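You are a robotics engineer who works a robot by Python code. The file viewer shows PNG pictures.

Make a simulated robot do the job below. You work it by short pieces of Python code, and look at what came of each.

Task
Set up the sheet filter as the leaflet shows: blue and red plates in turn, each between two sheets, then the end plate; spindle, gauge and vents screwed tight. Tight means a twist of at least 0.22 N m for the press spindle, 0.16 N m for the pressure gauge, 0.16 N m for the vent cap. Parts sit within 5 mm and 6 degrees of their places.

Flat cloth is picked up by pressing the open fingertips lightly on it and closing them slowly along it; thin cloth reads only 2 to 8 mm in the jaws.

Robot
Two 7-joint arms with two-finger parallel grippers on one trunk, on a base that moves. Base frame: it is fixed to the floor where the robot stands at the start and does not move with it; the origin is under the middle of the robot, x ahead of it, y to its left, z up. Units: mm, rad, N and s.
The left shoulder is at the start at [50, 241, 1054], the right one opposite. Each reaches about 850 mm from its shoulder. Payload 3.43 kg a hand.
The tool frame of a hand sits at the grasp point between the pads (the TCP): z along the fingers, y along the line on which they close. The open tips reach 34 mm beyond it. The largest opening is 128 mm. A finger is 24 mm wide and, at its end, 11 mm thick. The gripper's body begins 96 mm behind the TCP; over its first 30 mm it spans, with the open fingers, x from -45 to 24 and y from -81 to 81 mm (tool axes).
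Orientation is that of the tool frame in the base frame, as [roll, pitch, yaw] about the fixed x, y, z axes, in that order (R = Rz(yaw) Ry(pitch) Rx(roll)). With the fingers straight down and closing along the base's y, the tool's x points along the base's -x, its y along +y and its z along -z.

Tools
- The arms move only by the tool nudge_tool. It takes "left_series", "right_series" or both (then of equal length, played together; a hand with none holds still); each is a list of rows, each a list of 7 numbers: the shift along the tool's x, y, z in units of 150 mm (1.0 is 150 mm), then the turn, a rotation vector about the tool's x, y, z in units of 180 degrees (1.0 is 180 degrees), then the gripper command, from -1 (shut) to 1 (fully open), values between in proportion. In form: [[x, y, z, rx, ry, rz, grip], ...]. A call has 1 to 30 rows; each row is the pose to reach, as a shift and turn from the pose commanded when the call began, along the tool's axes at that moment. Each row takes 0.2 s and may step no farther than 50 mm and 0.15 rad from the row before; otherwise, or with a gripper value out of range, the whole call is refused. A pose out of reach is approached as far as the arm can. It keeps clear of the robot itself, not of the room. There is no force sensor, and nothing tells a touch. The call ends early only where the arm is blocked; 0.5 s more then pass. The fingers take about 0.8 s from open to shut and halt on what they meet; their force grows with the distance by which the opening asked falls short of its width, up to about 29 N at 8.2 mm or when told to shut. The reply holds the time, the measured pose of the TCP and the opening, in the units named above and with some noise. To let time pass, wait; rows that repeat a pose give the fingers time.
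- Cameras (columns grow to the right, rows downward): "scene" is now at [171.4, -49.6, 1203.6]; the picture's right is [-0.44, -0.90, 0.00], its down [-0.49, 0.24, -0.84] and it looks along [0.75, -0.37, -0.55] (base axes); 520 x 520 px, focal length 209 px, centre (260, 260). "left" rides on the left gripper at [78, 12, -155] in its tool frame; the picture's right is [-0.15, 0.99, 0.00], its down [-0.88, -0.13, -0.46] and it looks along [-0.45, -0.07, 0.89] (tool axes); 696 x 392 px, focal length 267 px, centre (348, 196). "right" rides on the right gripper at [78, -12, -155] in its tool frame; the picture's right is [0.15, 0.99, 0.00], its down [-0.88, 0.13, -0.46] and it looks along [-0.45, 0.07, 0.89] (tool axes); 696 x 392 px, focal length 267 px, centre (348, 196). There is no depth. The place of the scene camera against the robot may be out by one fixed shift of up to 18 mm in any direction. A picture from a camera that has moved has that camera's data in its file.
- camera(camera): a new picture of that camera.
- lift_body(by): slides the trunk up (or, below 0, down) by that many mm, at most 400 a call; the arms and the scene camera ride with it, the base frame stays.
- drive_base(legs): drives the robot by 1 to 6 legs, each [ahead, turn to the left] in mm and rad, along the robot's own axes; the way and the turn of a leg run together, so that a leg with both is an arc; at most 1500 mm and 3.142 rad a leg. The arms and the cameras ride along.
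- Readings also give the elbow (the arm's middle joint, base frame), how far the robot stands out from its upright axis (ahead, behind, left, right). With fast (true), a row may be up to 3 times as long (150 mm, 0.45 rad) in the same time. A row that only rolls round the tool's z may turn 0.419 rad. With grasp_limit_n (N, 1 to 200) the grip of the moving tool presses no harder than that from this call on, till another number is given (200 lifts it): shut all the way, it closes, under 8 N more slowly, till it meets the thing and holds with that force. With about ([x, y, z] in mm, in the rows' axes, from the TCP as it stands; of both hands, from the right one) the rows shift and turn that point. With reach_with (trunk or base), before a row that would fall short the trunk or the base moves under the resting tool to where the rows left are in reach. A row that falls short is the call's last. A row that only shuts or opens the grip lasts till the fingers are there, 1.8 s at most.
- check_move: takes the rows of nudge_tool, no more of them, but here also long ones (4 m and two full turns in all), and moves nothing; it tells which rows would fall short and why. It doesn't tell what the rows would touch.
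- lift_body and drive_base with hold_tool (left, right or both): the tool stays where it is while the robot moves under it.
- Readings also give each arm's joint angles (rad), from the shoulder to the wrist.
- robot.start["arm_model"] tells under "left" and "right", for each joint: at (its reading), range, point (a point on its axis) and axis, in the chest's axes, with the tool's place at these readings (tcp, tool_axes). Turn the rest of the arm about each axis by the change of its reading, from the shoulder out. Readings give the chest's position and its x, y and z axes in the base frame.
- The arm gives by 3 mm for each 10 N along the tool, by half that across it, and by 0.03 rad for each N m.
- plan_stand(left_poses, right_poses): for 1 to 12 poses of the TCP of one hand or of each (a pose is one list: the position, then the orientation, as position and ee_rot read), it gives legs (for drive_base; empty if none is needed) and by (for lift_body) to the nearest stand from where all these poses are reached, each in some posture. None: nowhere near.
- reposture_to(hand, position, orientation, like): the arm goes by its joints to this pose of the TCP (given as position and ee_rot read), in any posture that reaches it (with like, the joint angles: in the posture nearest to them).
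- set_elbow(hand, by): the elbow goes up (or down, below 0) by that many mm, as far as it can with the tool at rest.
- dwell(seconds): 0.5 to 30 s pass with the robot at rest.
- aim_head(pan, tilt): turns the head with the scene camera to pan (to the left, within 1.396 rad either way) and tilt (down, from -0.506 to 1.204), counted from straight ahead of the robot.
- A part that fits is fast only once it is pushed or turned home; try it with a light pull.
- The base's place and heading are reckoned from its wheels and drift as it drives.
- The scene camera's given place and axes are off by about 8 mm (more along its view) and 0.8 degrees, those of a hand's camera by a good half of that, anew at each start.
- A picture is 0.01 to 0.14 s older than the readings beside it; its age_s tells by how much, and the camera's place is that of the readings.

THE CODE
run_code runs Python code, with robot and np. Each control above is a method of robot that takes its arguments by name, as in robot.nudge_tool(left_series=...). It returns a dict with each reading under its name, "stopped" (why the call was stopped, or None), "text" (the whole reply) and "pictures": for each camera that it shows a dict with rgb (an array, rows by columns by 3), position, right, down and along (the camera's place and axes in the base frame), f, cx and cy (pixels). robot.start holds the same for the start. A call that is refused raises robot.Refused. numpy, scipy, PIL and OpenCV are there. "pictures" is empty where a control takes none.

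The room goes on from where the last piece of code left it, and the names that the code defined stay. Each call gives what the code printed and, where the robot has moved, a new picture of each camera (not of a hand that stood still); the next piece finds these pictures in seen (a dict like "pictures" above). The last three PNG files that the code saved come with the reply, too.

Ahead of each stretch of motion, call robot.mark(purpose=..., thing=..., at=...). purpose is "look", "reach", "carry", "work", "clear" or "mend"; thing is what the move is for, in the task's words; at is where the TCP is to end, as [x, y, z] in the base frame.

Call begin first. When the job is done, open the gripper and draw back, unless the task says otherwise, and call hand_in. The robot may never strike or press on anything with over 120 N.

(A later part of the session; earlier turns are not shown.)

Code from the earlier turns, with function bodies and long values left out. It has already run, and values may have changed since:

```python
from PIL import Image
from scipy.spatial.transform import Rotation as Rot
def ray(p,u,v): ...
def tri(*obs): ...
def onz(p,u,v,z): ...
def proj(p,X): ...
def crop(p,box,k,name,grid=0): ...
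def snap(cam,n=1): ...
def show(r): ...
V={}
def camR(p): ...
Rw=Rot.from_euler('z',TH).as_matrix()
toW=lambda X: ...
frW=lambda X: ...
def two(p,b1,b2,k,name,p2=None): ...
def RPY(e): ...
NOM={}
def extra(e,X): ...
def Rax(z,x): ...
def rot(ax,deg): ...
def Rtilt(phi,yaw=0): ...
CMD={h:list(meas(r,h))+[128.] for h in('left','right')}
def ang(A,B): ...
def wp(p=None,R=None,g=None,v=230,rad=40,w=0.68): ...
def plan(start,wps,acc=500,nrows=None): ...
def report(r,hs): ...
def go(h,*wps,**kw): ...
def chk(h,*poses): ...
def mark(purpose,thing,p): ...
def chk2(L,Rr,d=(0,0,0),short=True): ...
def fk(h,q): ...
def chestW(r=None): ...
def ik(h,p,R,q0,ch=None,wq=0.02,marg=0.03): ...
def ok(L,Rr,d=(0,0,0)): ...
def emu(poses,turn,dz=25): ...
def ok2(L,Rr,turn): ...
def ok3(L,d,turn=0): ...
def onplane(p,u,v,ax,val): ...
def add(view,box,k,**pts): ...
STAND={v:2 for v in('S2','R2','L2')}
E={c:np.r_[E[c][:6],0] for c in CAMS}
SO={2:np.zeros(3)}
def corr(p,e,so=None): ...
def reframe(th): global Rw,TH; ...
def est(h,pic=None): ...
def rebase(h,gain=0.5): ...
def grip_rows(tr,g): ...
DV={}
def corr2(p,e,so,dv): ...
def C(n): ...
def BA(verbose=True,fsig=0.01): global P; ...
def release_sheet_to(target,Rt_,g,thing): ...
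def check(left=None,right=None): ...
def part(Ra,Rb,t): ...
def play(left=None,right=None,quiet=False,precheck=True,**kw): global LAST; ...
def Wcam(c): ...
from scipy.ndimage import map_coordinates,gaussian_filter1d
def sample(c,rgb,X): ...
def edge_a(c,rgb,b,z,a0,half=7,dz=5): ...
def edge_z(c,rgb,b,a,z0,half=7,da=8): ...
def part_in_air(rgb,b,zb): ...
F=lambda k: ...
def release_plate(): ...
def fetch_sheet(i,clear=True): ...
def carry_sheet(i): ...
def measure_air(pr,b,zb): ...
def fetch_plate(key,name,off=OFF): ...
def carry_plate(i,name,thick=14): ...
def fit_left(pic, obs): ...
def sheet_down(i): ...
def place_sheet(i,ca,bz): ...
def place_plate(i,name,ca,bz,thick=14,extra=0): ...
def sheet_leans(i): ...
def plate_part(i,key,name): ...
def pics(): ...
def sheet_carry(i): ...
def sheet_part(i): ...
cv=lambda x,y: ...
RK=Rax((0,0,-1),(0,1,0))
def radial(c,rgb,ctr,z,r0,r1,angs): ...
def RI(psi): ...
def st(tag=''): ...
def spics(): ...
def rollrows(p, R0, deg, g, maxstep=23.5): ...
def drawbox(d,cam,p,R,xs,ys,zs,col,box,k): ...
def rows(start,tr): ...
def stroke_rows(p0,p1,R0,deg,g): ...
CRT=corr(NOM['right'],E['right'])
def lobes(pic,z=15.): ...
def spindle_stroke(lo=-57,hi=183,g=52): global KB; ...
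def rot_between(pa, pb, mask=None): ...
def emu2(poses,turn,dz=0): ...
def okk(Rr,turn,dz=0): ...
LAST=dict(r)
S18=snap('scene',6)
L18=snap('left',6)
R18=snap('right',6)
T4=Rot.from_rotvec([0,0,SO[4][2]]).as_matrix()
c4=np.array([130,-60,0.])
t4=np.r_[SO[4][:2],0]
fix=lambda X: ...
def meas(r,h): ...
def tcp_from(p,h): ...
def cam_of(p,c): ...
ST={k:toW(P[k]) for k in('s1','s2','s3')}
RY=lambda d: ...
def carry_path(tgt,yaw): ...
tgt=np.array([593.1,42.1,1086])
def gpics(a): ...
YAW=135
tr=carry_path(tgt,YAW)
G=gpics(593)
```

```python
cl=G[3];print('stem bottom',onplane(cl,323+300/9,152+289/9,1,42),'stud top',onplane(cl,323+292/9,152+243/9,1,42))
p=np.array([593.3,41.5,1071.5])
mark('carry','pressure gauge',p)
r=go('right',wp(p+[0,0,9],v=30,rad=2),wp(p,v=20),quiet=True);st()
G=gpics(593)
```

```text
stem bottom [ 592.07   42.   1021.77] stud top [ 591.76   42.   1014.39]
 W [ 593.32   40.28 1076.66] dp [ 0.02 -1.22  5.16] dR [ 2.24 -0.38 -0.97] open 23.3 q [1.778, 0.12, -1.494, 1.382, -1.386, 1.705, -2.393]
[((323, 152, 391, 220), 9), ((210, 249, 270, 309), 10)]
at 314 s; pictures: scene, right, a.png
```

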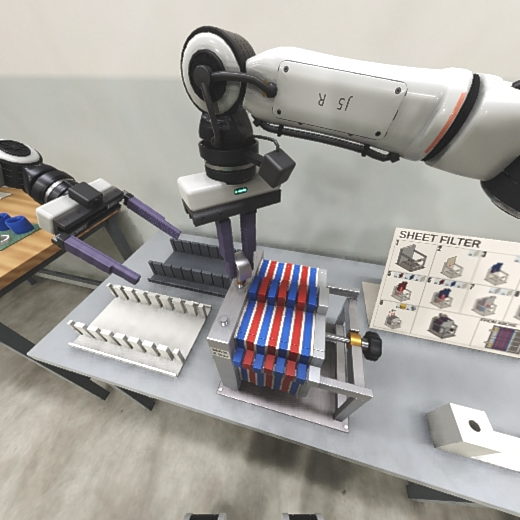

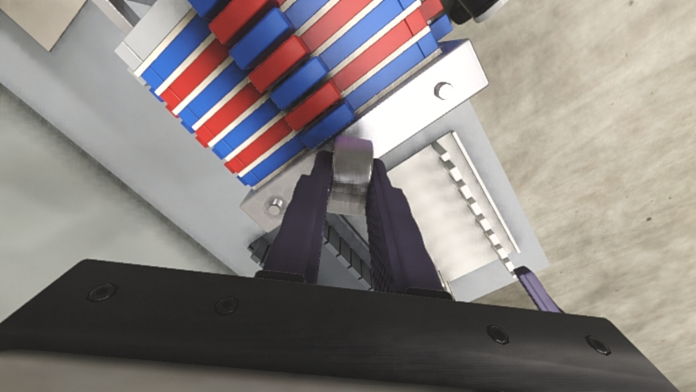

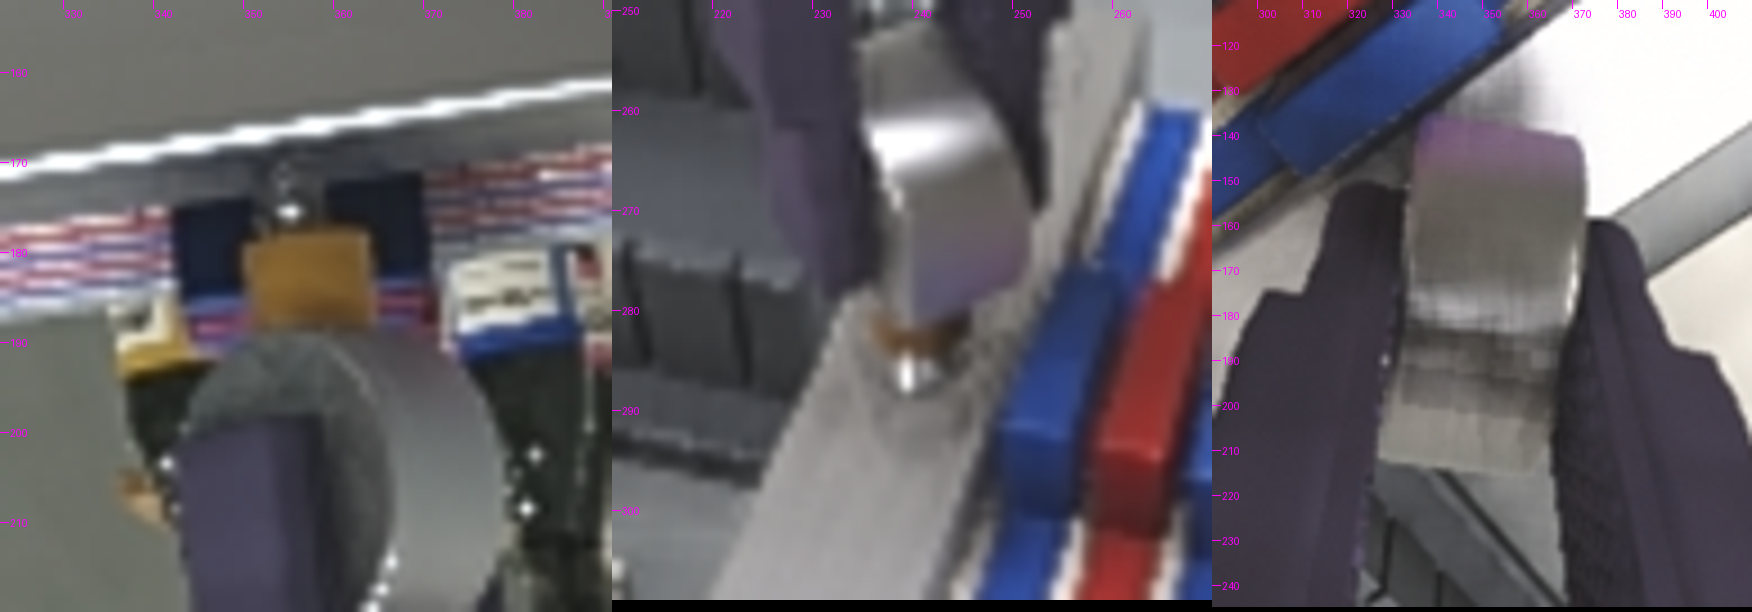

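```python
p1=np.array([592.1,42.2,1073.0]);p0=CMD['right'][0].copy()
mark('work','pressure gauge',p1)
tr=[(p1,RY(YAW),0)]+rollrows(p1,RY(YAW),180,0)
r=play(right=tr,quiet=True,grasp_limit_n=14);st()
G=gpics(593)
```

```text
W [ 591.04   42.57 1072.78] dp [-1.06  0.37 -0.22] dR [-0.39 -4.94  2.97] open 23.5 q [1.939, 0.108, -1.717, 1.391, -1.197, 1.538, 0.709]
[((323, 152, 391, 220), 9), ((210, 248, 270, 308), 10)]
at 316 s; pictures: scene, right, a.png
```

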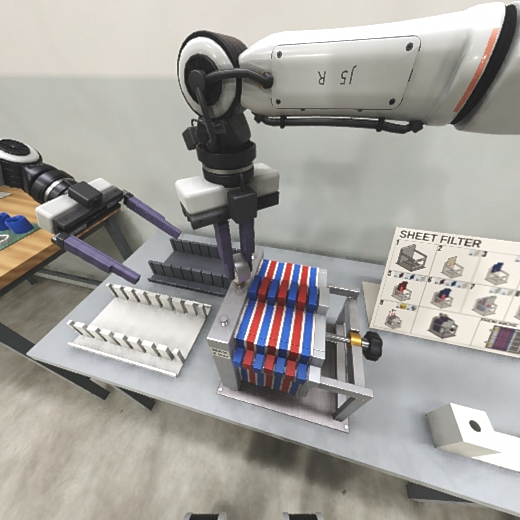

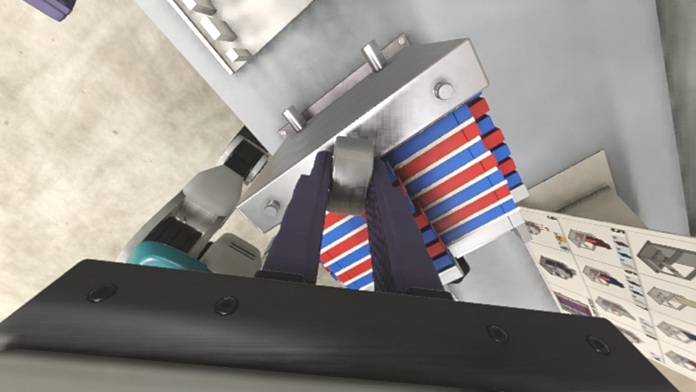

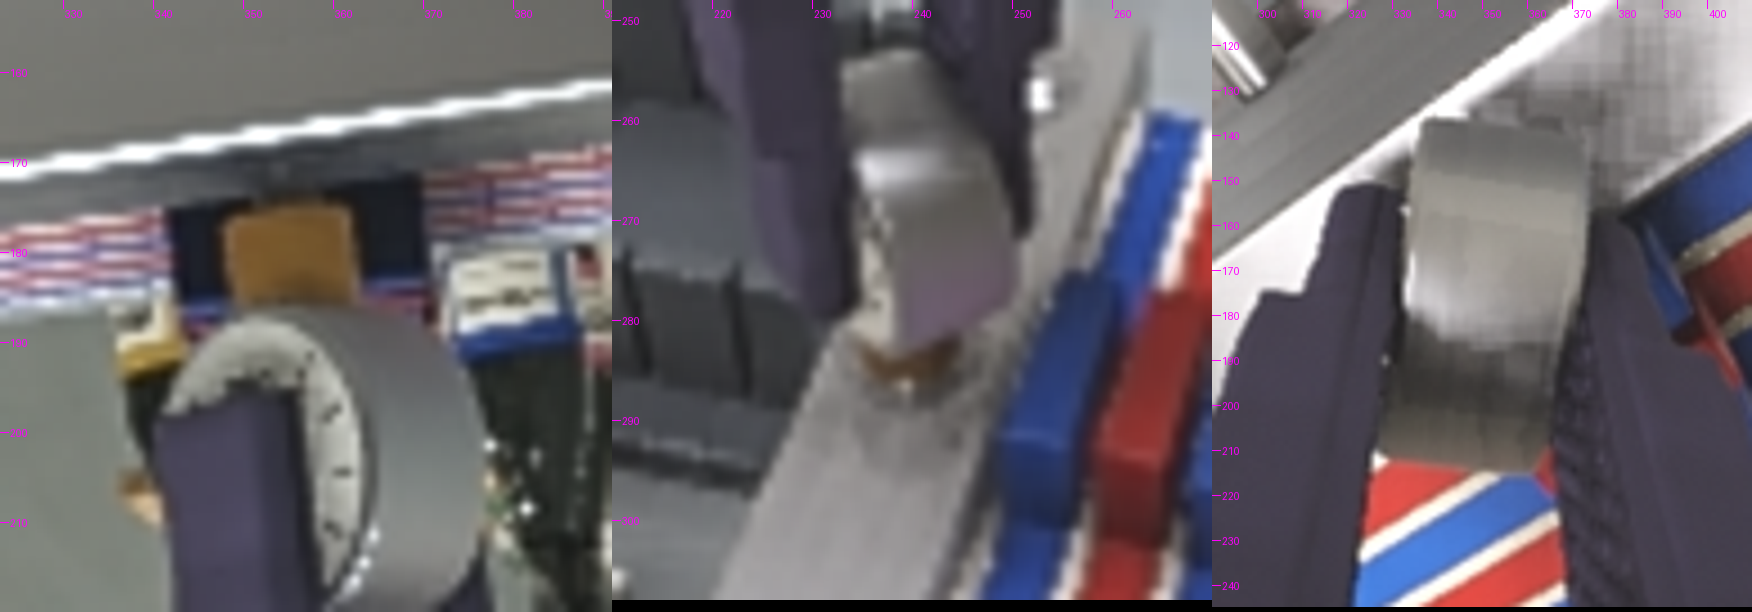

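```python
p1=np.array([592.4,42.2,1068.5])
mark('work','pressure gauge',p1)
r=play(right=[(p1+[0,0,2],RY(YAW-180),0),(p1,RY(YAW-180),0)],quiet=True);st()
G=gpics(593)
```

```text
W [ 592.46   41.65 1070.58] dp [ 0.06 -0.55  2.08] dR [0.53 2.8  2.67] open 23.5 q [1.932, 0.11, -1.719, 1.388, -1.197, 1.536, 0.705]
[((323, 152, 391, 220), 9), ((210, 248, 270, 308), 10)]
at 317 s; pictures: scene, a.png
```

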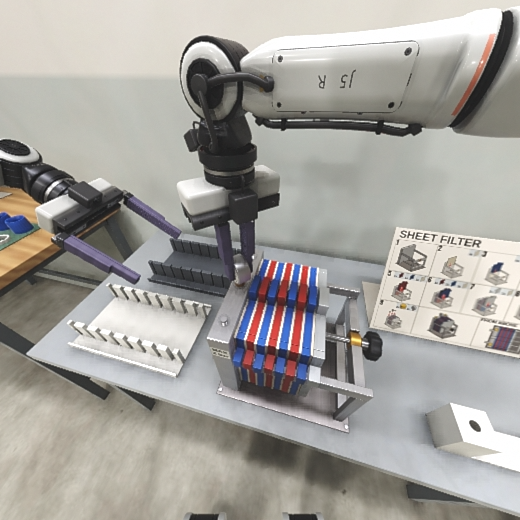

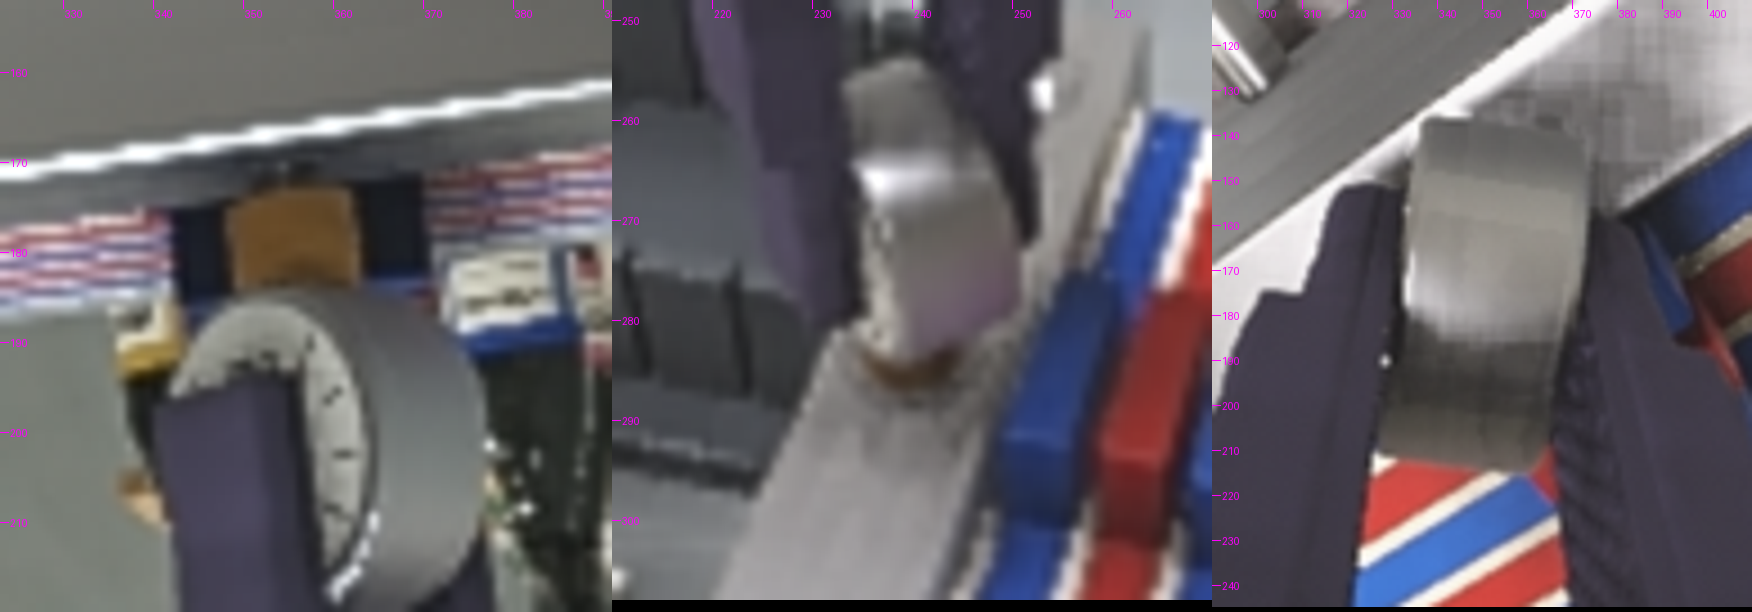

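```python
def stem_z(G,a,hw=7):
    # height of the lower edge of a coloured part on the stud, from the left camera
    L_,cl=G[0],G[3];zz=np.arange(996,1022,0.1);aa=np.linspace(a-hw,a+hw,11);Z_,A_=np.meshgrid(zz,aa)
    pr=sample(cl,L_['rgb'],np.stack([A_,np.full_like(A_,42+hw),Z_],-1)).mean(0);y=pr[:,0]-pr[:,2];y=gaussian_filter1d(y,4)
    return round(float(zz[np.argmax(y>(y.max()+y[:15].mean())/2)]),1)
print(stem_z(G,593,6))
p0=CMD['right'][0].copy();p1=p0+[0,0,-1.0]
mark('work','pressure gauge',p1)
r=play(right=stroke_rows(p0,p1,RY(-45),145,0),quiet=True);pa,_=st('turned');G=gpics(593);print(stem_z(G,593,6))
p2=np.array([p1[0],p1[1],pa[2]+2.5])
r=play(right=[(p2,RY(-190),0)],quiet=True);pb,_=st('pulled');G=gpics(593);print(stem_z(G,593,6))
print([ (k,v) for k,v in LAST.items() if 'allow' in k])
print(check(right=rollrows(p2,RY(-190),-360,70)))
```

```text
1007.8
turned W [ 591.92   42.7  1069.31] dp [-0.48  0.5   1.81] dR [ 4.86  0.91 -4.6 ] open 23.5 q [2.281, -0.037, -2.215, 1.389, -0.681, 1.211, 3.005]
[((323, 152, 391, 220), 9), ((210, 249, 270, 309), 10)]
1007.0
pulled W [ 591.93   42.62 1069.31] dp [-0.47  0.42 -2.5 ] dR [ 5.07  1.92 -4.27] open 23.5 q [2.285, -0.033, -2.213, 1.395, -0.681, 1.21, 3.007]
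[((322, 152, 390, 220), 9), ((211, 249, 271, 309), 10)]
1008.1
[("right joints allow a turn about the tool's z of", [0.175, -6.283])]
every row is in reach
at 319 s; pictures: scene, right, a.png
```

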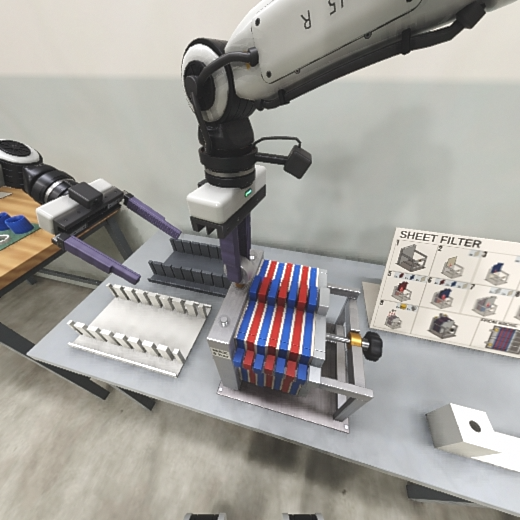

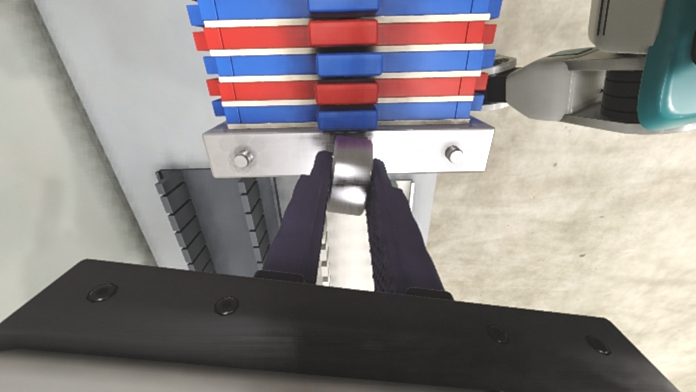

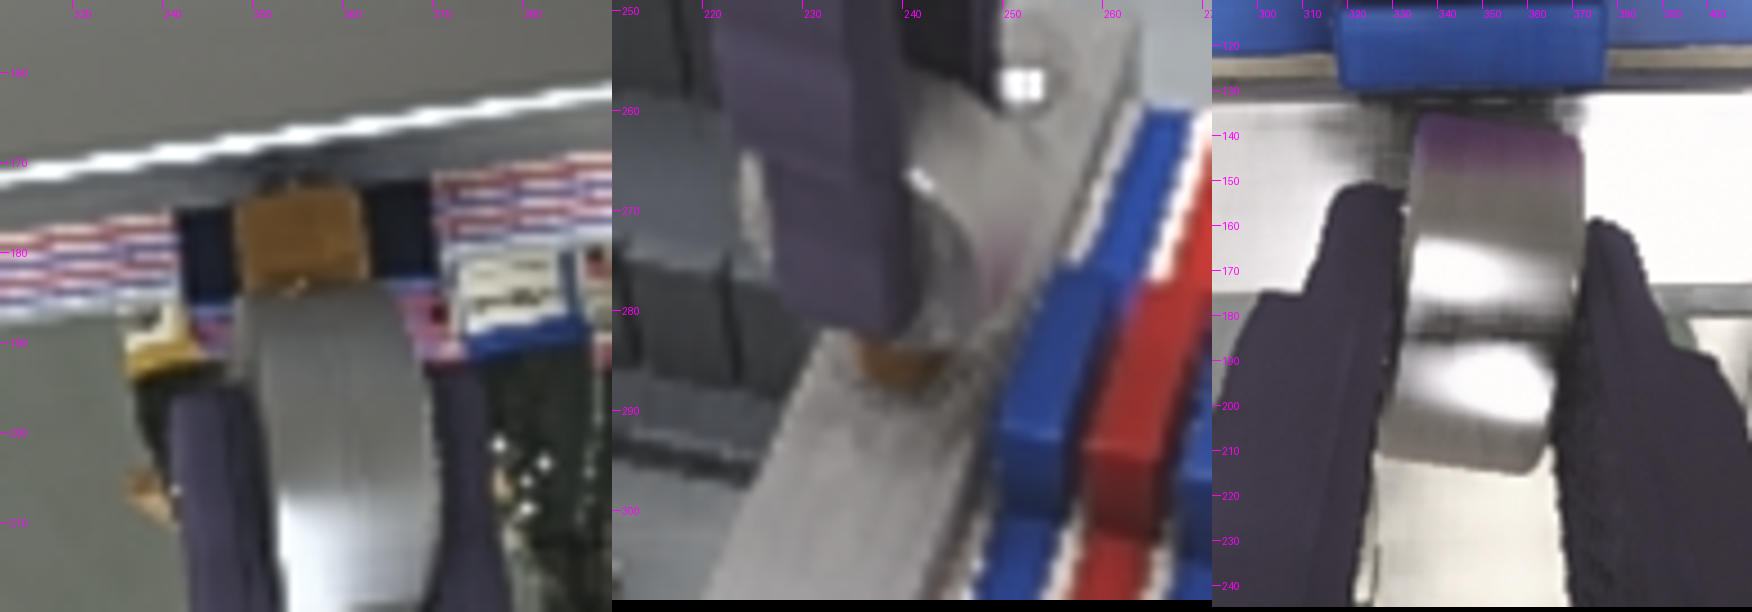

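```python
def restroke(axis_xy,z,y_from,y_to,deg,adv,gopen,gshut,thing,limit):
    p0=CMD['right'][0].copy();pk=np.r_[axis_xy,z];p1=pk-[0,0,adv]
    mark('work',thing,p1)
    tr=[(p0,RY(y_from),gopen)]+stroke_rows(p0,pk,RY(y_from),y_from-y_to,gopen)+[(pk,RY(y_to),gshut)]
    r=play(right=tr,quiet=True,grasp_limit_n=limit);st('regrip t=%s'%r['time'])
    if deg:
        r=play(right=stroke_rows(pk,p1,RY(y_to),deg,gshut),quiet=True);return st('turned t=%s'%r['time'])
AX=np.array([592.3,42.3])
restroke(AX,1069.0,-190,170,355,3.0,70,0,'pressure gauge',14)
G=gpics(593);print(stem_z(G,593,6))
```

```text
regrip t=326.6 W [ 591.47   42.04 1069.01] dp [-0.83 -0.26  0.01] dR [1.01 1.53 3.17] open 23.4 q [1.78, 0.119, -1.515, 1.389, -1.377, 1.686, -3.004]
turned t=330.4 W [ 591.26   42.3  1068.47] dp [-1.04  0.    2.47] dR [ 2.72  3.52 -3.79] open 23.4 q [2.248, -0.014, -2.169, 1.393, -0.74, 1.236, 2.953]
[((323, 151, 391, 219), 9), ((210, 249, 270, 309), 10)]
1006.8
at 330 s; pictures: scene, right, a.png
```

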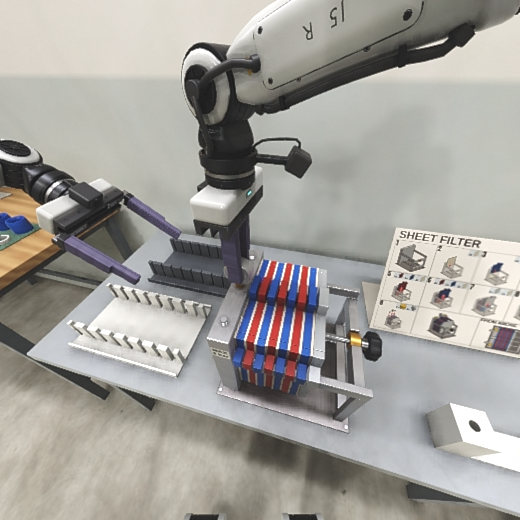

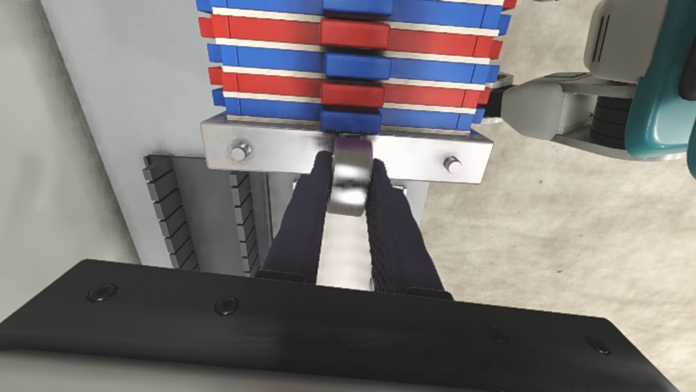

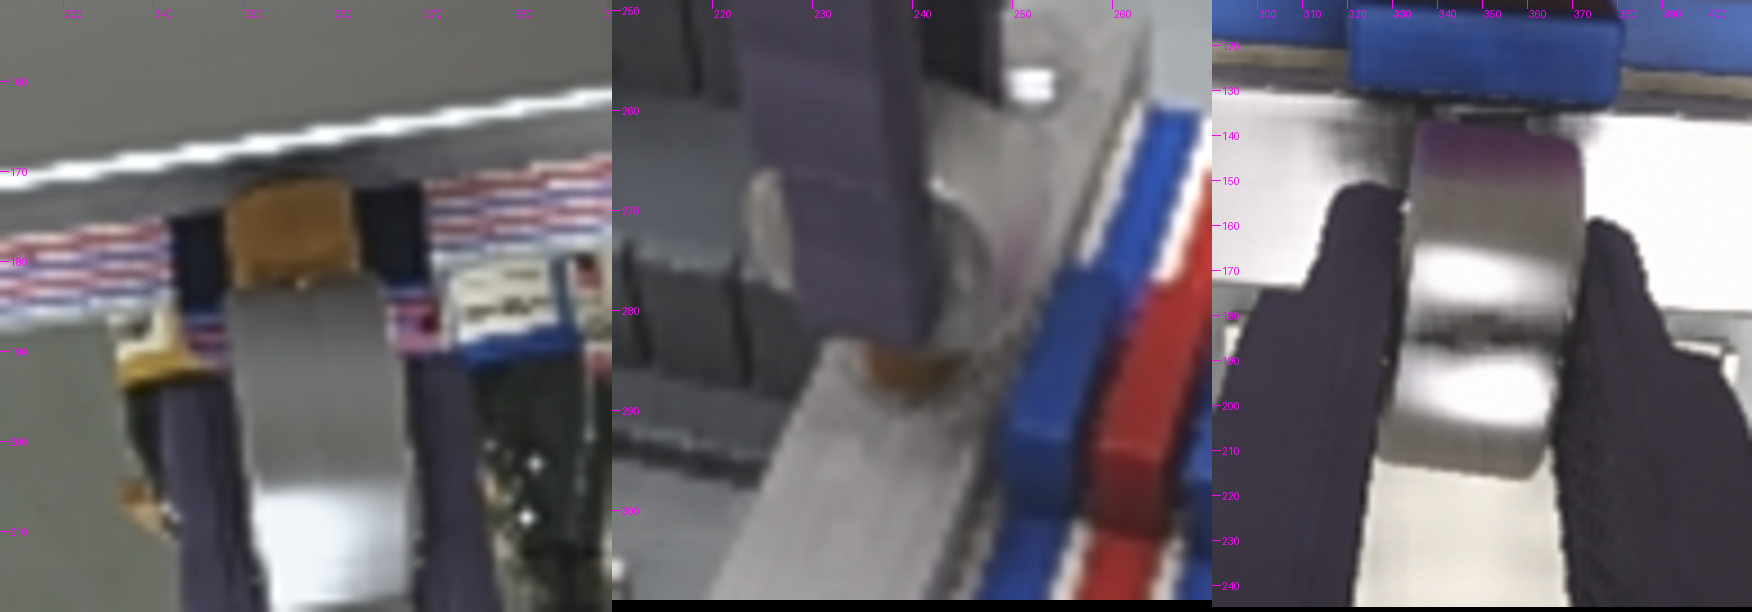

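```python
def gap(G,a,rad,chan=(0,2)):
    L_,cl=G[0],G[3]
    zz=np.arange(994,1008,0.05);zs=[]
    for aa in(np.linspace(a-40,a-20,15),np.linspace(a+20,a+28,15)):
        Z_,A_=np.meshgrid(zz,aa);pr=sample(cl,L_['rgb'],np.stack([A_,np.full_like(A_,61),Z_],-1)).mean(0).mean(1);w=np.clip(pr-(pr.max()+np.median(pr))/2,0,None);zs.append((w*zz).sum()/w.sum())
    ze=np.mean(zs)
    zz=np.arange(996,1024,0.05);aa=np.linspace(a-rad*0.35,a+rad*0.35,9);Z_,A_=np.meshgrid(zz,aa)
    pr=sample(cl,L_['rgb'],np.stack([A_,np.full_like(A_,42+rad*0.97),Z_],-1)).mean(0);y=gaussian_filter1d(pr[:,chan[0]]-pr[:,chan[1]],6)
    k=np.argmax(y>(y.max()+y[:40].mean())/2);return round(float(zz[k]-ze),2),round(float(ze),2)
print(gap(G,593,9.5))
restroke(AX,1067.6,-185,175,0,0,70,0,'pressure gauge',14) if 'every row' in check(right=rollrows(CMD['right'][0],RY(-185),-360,70)) else print('no')
G=gpics(593);print(gap(G,593,9.5))
```

```text
(4.34, 1003.06)
STOPPED None
time: 335.0
left_position: [635.5, -73.7, 1060.9]
left_ee_rot: [-3.139, 0.962, 1.08]
left_opening: 126.2
left_joint angles: [1.763, 0.859, -1.932, 1.194, 2.74, -1.449, -1.669]
left_elbow: [462.0, 232.8, 1238.8]
right_position: [542.4, -241.6, 1067.5]
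right_ee_rot: [3.138, -0.004, -2.212]
right_opening: 70.4
right_joint angles: [1.684, 0.105, -1.4, 1.389, -1.489, 1.775, -3.012]
right_elbow: [381.1, -486.4, 1240.9]
right hand out of reach, approached as far as the arm can: row 18 (row 18: joint 7 at its end (1 is at the shoulder); short by 0.0 mm and 0.07 rad)
right joints allow a turn about the tool's z of: [6.109, 0.0]
trunk travel left (down, up): [-375.0, 26.0]
robot x, y, heading: [95.2, -153.5, -0.244]
stands out: [607.0, 280.0, 530.0, 315.0]
chest position: [95.3, -155.0, 1203.0]
chest axes: [[0.9706, -0.2407, -0.0002], [0.2407, 0.9706, 0.0], [0.0002, -0.0001, 1.0]]
head pan, tilt: [0.0, 0.752]
right t=335.0 W=[ 591.53   42.36 1067.5 ] dp=[-0.77  0.06 -0.1 ] dR(mrad,W)=[ -3.55   4.04 -60.9 ] open=70.4 q=[1.684, 0.105, -1.4, 1.389, -1.489, 1.775, -3.012] chest=1203.0
Traceback (most recent call last):
  File "code85", line 12, in <module>
    restroke(AX,1067.6,-185,175,0,0,70,0,'pressure gauge',14) if 'every row' in check(right=rollrows(CMD['right'][0],RY(-185),-360,70)) else print('no')
    ~~~~~~~~^^^^^^^^^^^^^^^^^^^^^^^^^^^^^^^^^^^^^^^^^^^^^^^^^
  File "code84", line 6, in restroke
    r=play(right=tr,quiet=True,grasp_limit_n=limit);st('regrip t=%s'%r['time'])
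  File "code33", line 18, in play
    print('STOPPED',r['stopped']);print(r['text']);report(r,tr);raise RuntimeError('stopped')
                                                                ^^^^^^^^^^^^^^^^^^^^^^^^^^^^^
RuntimeError: stopped
at 335 s; pictures: scene, right
```

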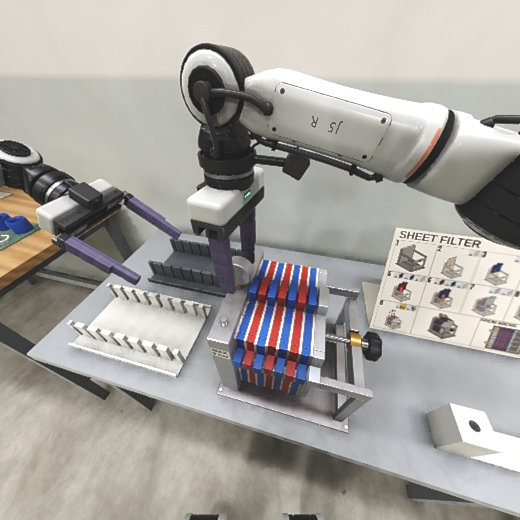

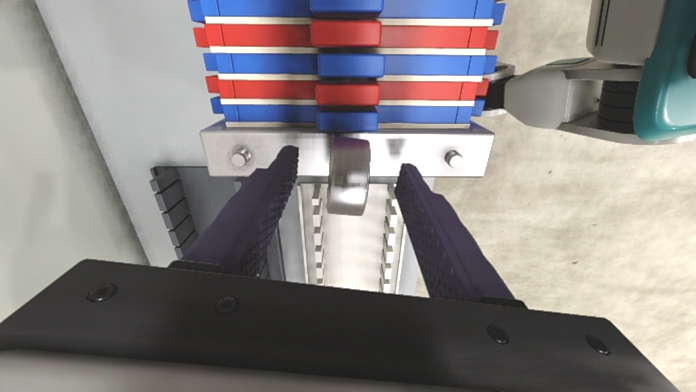

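```python
p,R,_,_=est('right');y0=175+np.degrees(Rot.from_matrix(R@RY(175).T).as_rotvec()[2]);print(y0)
CMD['right']=[np.r_[AX,1067.6],RY(y0),70]
pk=CMD['right'][0].copy()
mark('work','pressure gauge',pk-[0,0,2])
r=play(right=[(pk,RY(y0),0)]+stroke_rows(pk,pk-[0,0,1.2],RY(y0),222,0),quiet=True,grasp_limit_n=14);p,rv=st('t=%s'%r['time'])
G=gpics(593);print(gap(G,593,9.5))
```

```text
171.48272641175976
t=340.2 W [ 591.97   42.75 1065.91] dp [-0.33  0.45 -0.49] dR [-1.15 -1.43 -6.05] open 23.7 q [1.773, 0.117, -1.52, 1.393, -1.388, 1.679, 0.855]
[((323, 151, 391, 219), 9), ((211, 249, 271, 309), 10)]
(3.57, 1003.13)
at 340 s; pictures: scene, right, a.png
```

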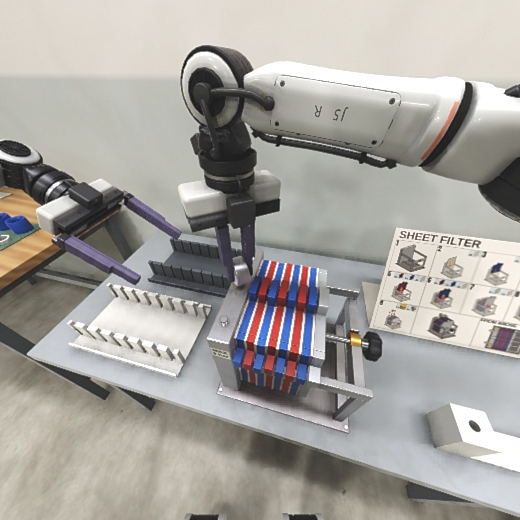

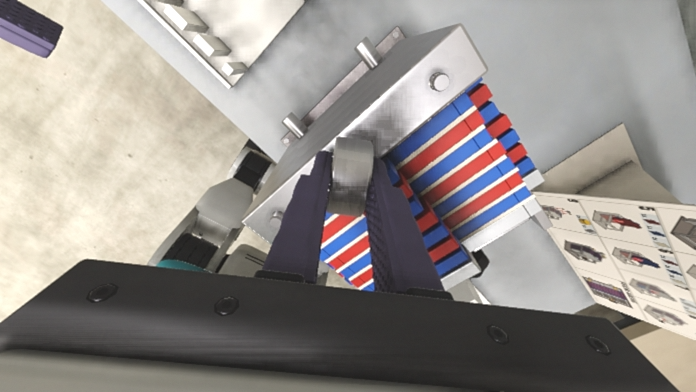

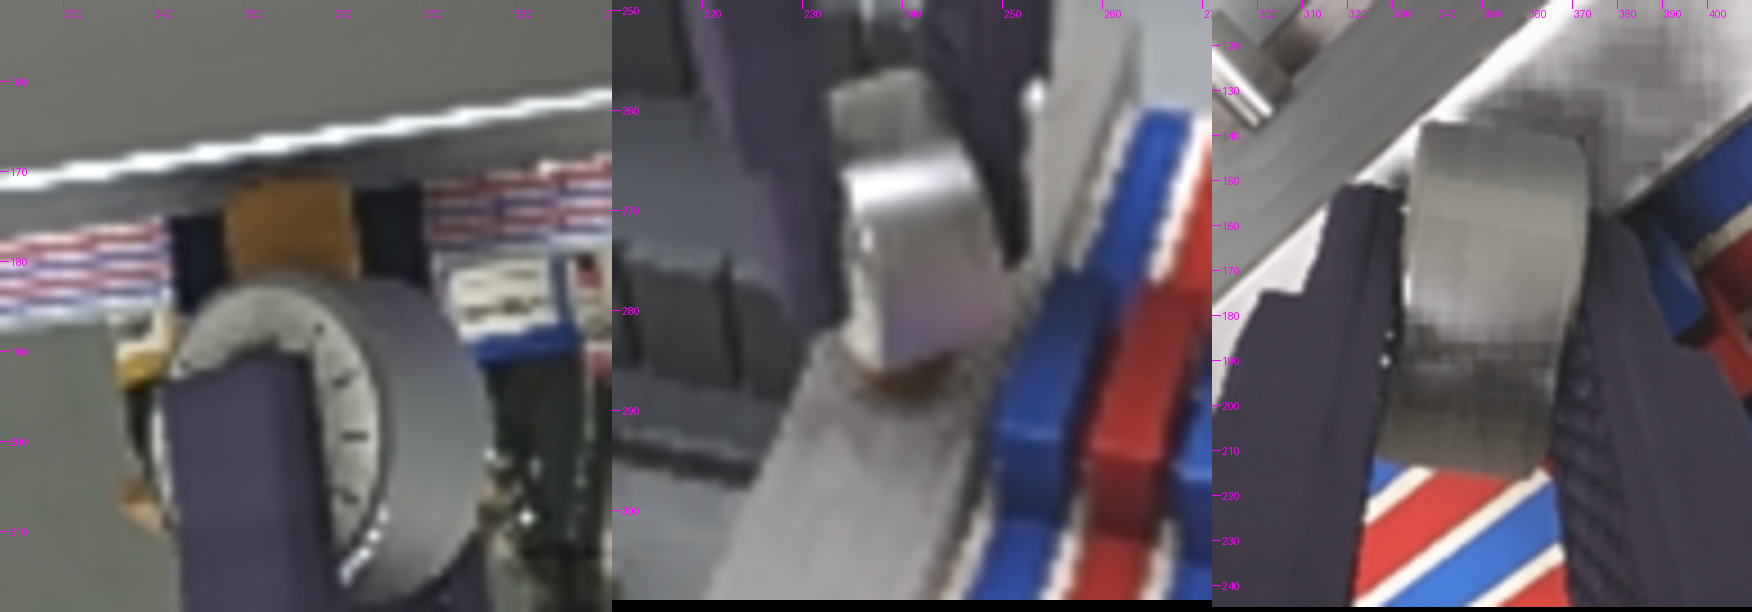

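```python
YG=y0-222;ZG=1066.2
def half_turn(deg=180,adv=0.75):
    global ZG
    p0=CMD['right'][0].copy();pk=np.r_[AX,ZG];p1=pk-[0,0,adv]
    mark('work','pressure gauge',p1)
    tr=[(p0,RY(YG),68)]+stroke_rows(p0,pk,RY(YG),-180,68)+[(pk,RY(YG+180),0)]+stroke_rows(pk,p1,RY(YG+180),deg,0)
    r=play(right=tr,quiet=True,grasp_limit_n=14);p,rv=st('t=%s'%r['time']);ZG=p1[2]
    G=gpics(593);g=gap(G,593,9.5);print('gap',g);return rv[2],r['right_opening'],g[0]
for k in range(2):
    t,o,g=half_turn()
    if t>2 or o>24.3 or g<1.8: break
```

```text
t=348.1 W [ 591.98   42.08 1065.62] dp [-0.32 -0.22  0.17] dR [-2.63 -1.34 -5.64] open 23.7 q [1.773, 0.117, -1.524, 1.395, -1.388, 1.676, 0.855]
[((323, 151, 391, 219), 9), ((210, 249, 270, 309), 10)]
gap (3.16, 1003.04)
t=356.2 W [ 591.74   41.84 1064.78] dp [-0.56 -0.46  0.08] dR [-1.23  0.18 14.11] open 25.3 q [1.768, 0.12, -1.524, 1.4, -1.389, 1.674, 0.84]
[((323, 151, 391, 219), 9), ((210, 249, 270, 309), 10)]
gap (2.58, 1003.12)
at 356 s; pictures: scene, a.png
```

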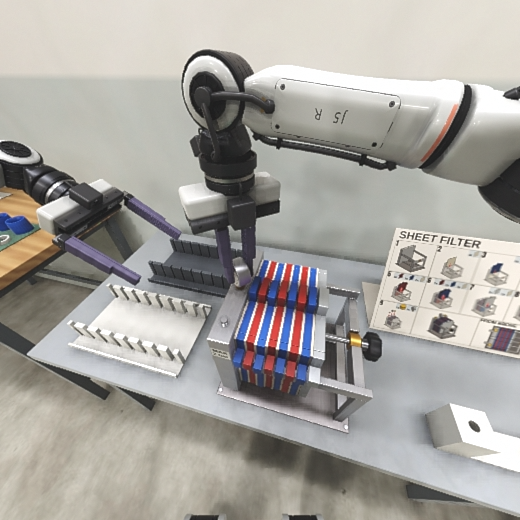

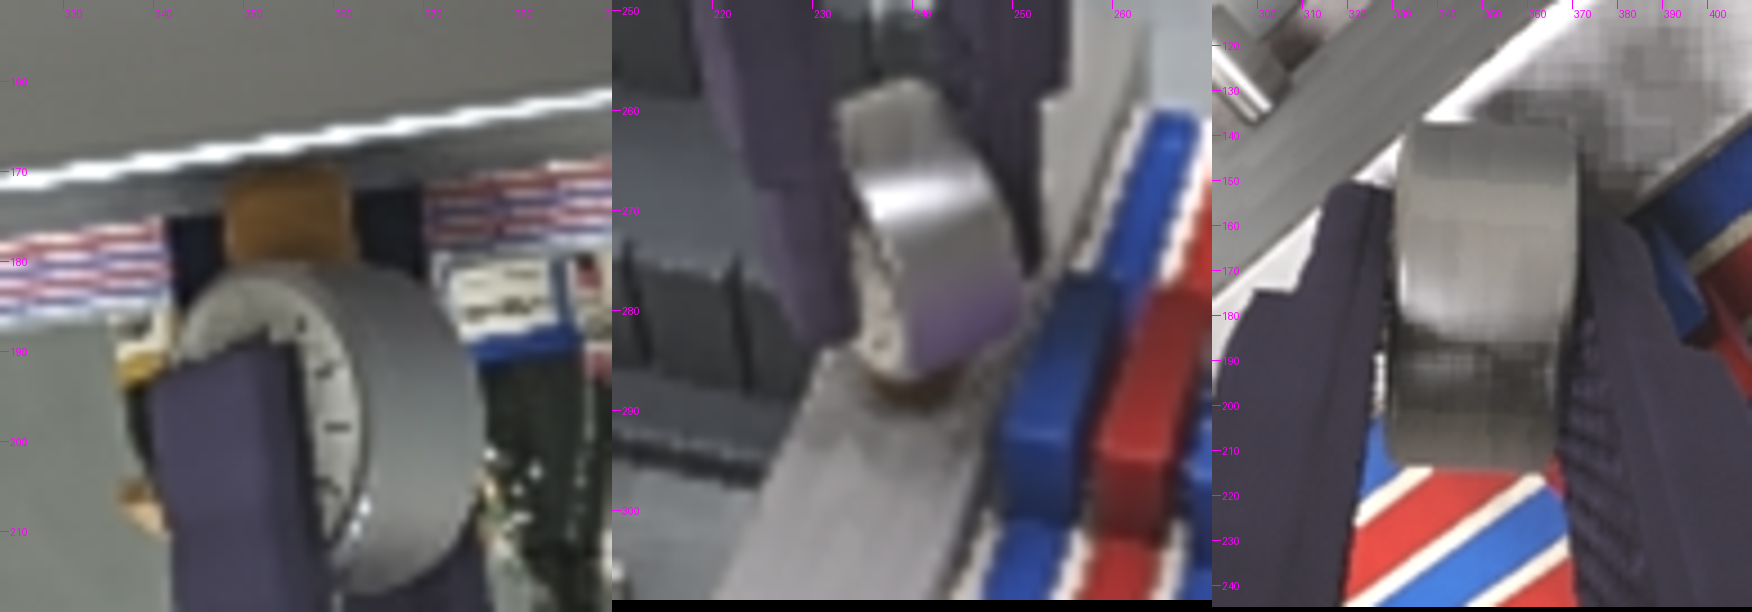

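```python
RA=snap('right',4)
p=CMD['right'][0].copy()
mark('clear','pressure gauge',p+[0,0,55])
r=play(right=[(p,RY(YG),50)],quiet=True,grasp_limit_n=200);st('open')
RB=snap('right',4);print(rot_between(RA,RB))
C1=toW(P['kcap1']);C2=toW(P['kcap2']);CZ=785.7
h=np.r_[C1[:2],832]
mark('reach','vent cap 1',np.r_[C1[:2],CZ])
def back_path(p,y0,h,y1):
    return plan(CMD['right'],[wp(np.r_[p[:2],1122],v=150,rad=22),wp((615,-170,1110),RY(y0+(y1-y0)*0.35),rad=60),wp((590,-420,960),RY(y0+(y1-y0)*0.7),rad=60),wp(np.r_[h[:2],880],RY(y1),48,rad=30),wp(h,v=120)])
r=play(right=back_path(p,YG,h,0))
R19=snap('right',6);crop(R19,(280,90,420,250),6,'a.png',10);st()
```

```text
open W [ 592.1    41.22 1064.98] dp [-0.2  -1.08  0.28] dR [-2.26  0.78 -3.36] open 50.3 q [1.77, 0.12, -1.525, 1.398, -1.388, 1.672, 0.855]
(array([-3.34,  0.11, 17.36]), 117, np.float64(0.46))
right t=361.5 W=[ 512.83 -577.07  832.1 ] dp=[-1.38  0.17  0.1 ] dR(mrad,W)=[ 3.   -1.59  1.24] open=48.4 q=[1.393, 1.923, -1.899, 1.906, -1.679, 1.082, -1.325] chest=1200.4
 W [ 512.84 -577.49  831.85] dp [-1.38 -0.25 -0.15] dR [ 1.61 -1.58  0.28] open 48.4 q [1.393, 1.923, -1.899, 1.906, -1.679, 1.082, -1.325]
at 361 s; pictures: scene, right, a.png
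```

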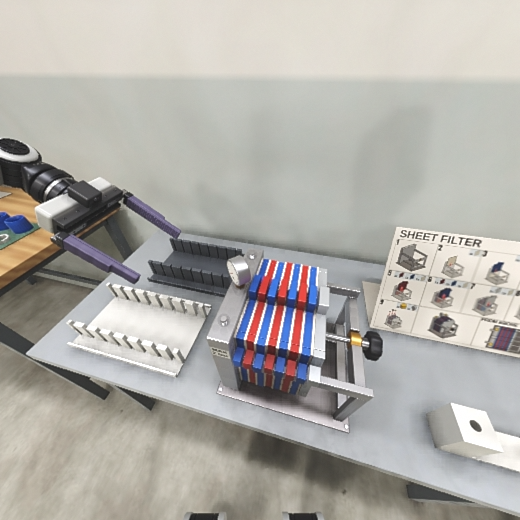

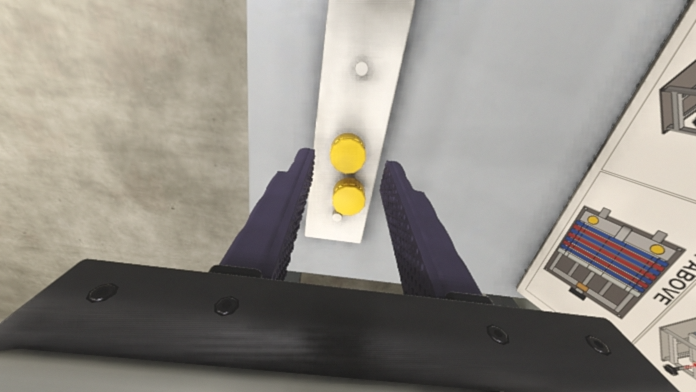

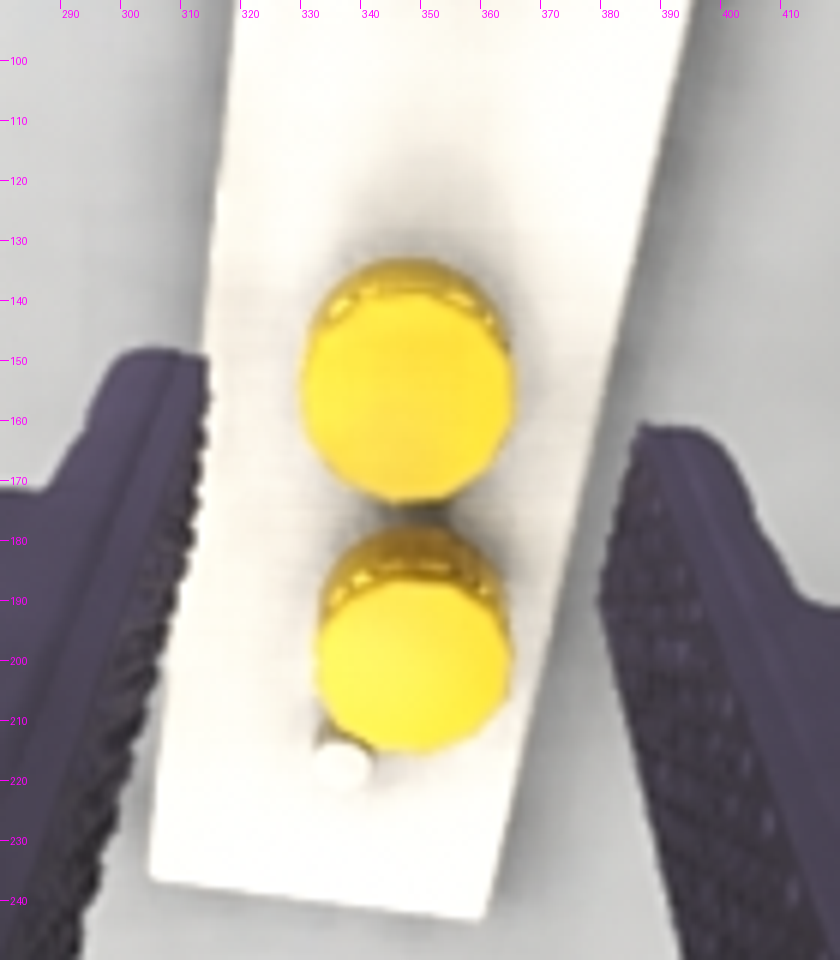

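```python
c=cam_of(R19,'right');e=est('right')
for uv in((408.5,397.5),(413.5,667),(300,385),(517,400),(343,768)): print(onplane(c,280+uv[0]/6,90+uv[1]/6,2,767.0))
# offset of the cap from the hand, in the tool frame of the same picture
X=onplane(CRT,280+408.5/6,90+397.5/6,2,e[0][2]-767.0);print('tool',X)
d=RY(0)@X;pg=CMD['right'][0]+[d[0],d[1],0];pg[2]=CZ;print(pg)
r=play(right=grip_rows(plan(CMD['right'],[wp(pg+[0,0,25],g=44,v=100,rad=8),wp(pg,v=80)]),0));CE=st('grip')[0]
assert 27<r['right_opening']<32
R20=snap('right',4)
tgt=np.array([677.6,42.3,1054])
def cap_path(p,y0,tgt,yaw):
    return plan(CMD['right'],[wp(p+[0,0,25],v=80,rad=0),wp(p+[0,0,100],v=200,rad=35),wp((600,-400,990),RY(y0+(yaw-y0)*0.35),rad=60),wp((tgt[0]*0.6+0.4*615,-170,1090),RY(y0+(yaw-y0)*0.7),rad=60),wp(np.array([tgt[0],tgt[1],1090]),RY(yaw),rad=20),wp(tgt,v=100)])
for yaw in(120,140):
    tr=cap_path(pg,0,tgt,yaw);print(yaw,len(tr),check(right=tr[::2]+[tr[-1]]+rollrows(tgt,RY(yaw),280,0)))
crop(R20,(300,120,400,220),6,'a.png',10)
```

```text
[ 513.35 -577.79  767.  ]
[ 520.68 -618.91  767.  ]
[ 498.57 -578.34  767.  ]
[ 527.97 -575.82  767.  ]
[ 512.84 -638.    767.  ]
tool [-0.    0.38 64.85]
[ 514.59 -577.24  785.7 ]
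right t=363.3 W=[ 513.08 -577.95  786.6 ] dp=[-1.51 -0.71  0.9 ] dR(mrad,W)=[ 1.   -1.59  1.24] open=29.3 q=[1.419, 1.831, -2.079, 1.819, -1.709, 0.925, -1.299] chest=1204.4
grip W [ 513.82 -578.17  785.99] dp [-0.78 -0.93  0.29] dR [ 0.57 -0.85  0.84] open 29.3 q [1.419, 1.831, -2.079, 1.819, -1.709, 0.925, -1.299]
120 22 every row is in reach
140 25 every row is in reach
at 363 s; pictures: scene, right, a.png
```

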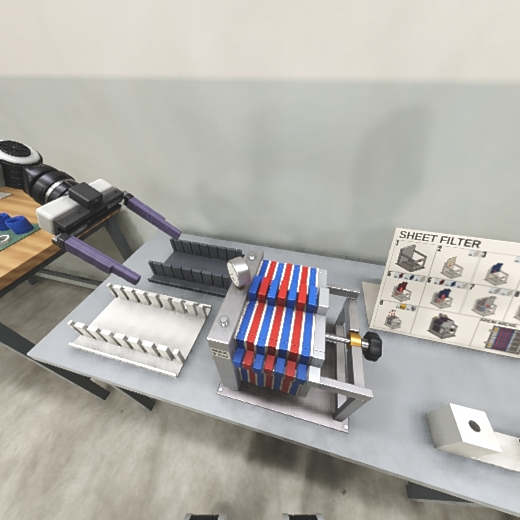

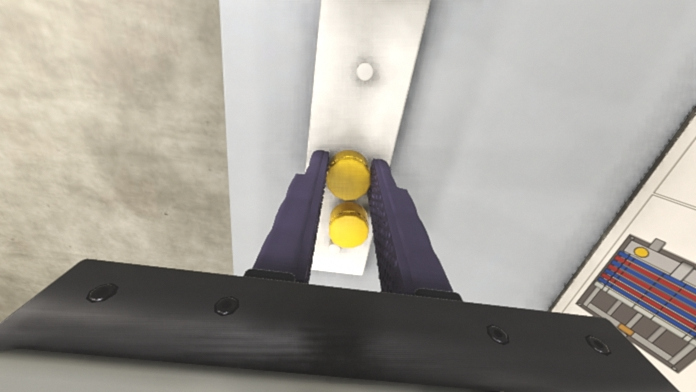

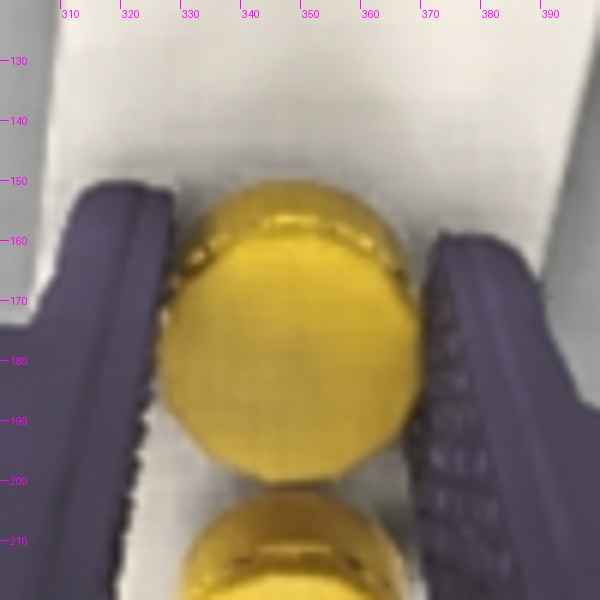

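```python
print('cap in tool',onplane(CRT,300+292/6,120+358/6,2,19.0))
YC=135;tgt=np.array([677.6,42.3,1055])
mark('carry','vent cap 1',tgt)
r=play(right=cap_path(CMD['right'][0].copy(),0,tgt,YC));st()
G=gpics(678)
```

```text
cap in tool [-0.22  0.71 19.  ]
right t=368.5 W=[ 676.95   41.82 1056.1 ] dp=[-0.65 -0.48  1.1 ] dR(mrad,W)=[-0.42 -3.25  2.23] open=28.9 q=[1.703, 0.047, -1.471, 1.026, -1.513, 1.726, -2.686] chest=1200.5
 W [ 676.76   41.57 1056.1 ] dp [-0.84 -0.73  1.1 ] dR [ 1.18 -4.01  0.51] open 28.9 q [1.703, 0.047, -1.471, 1.026, -1.513, 1.726, -2.686]
[((384, 143, 452, 211), 9), ((223, 220, 283, 280), 10)]
at 369 s; pictures: scene, right, a.png
```

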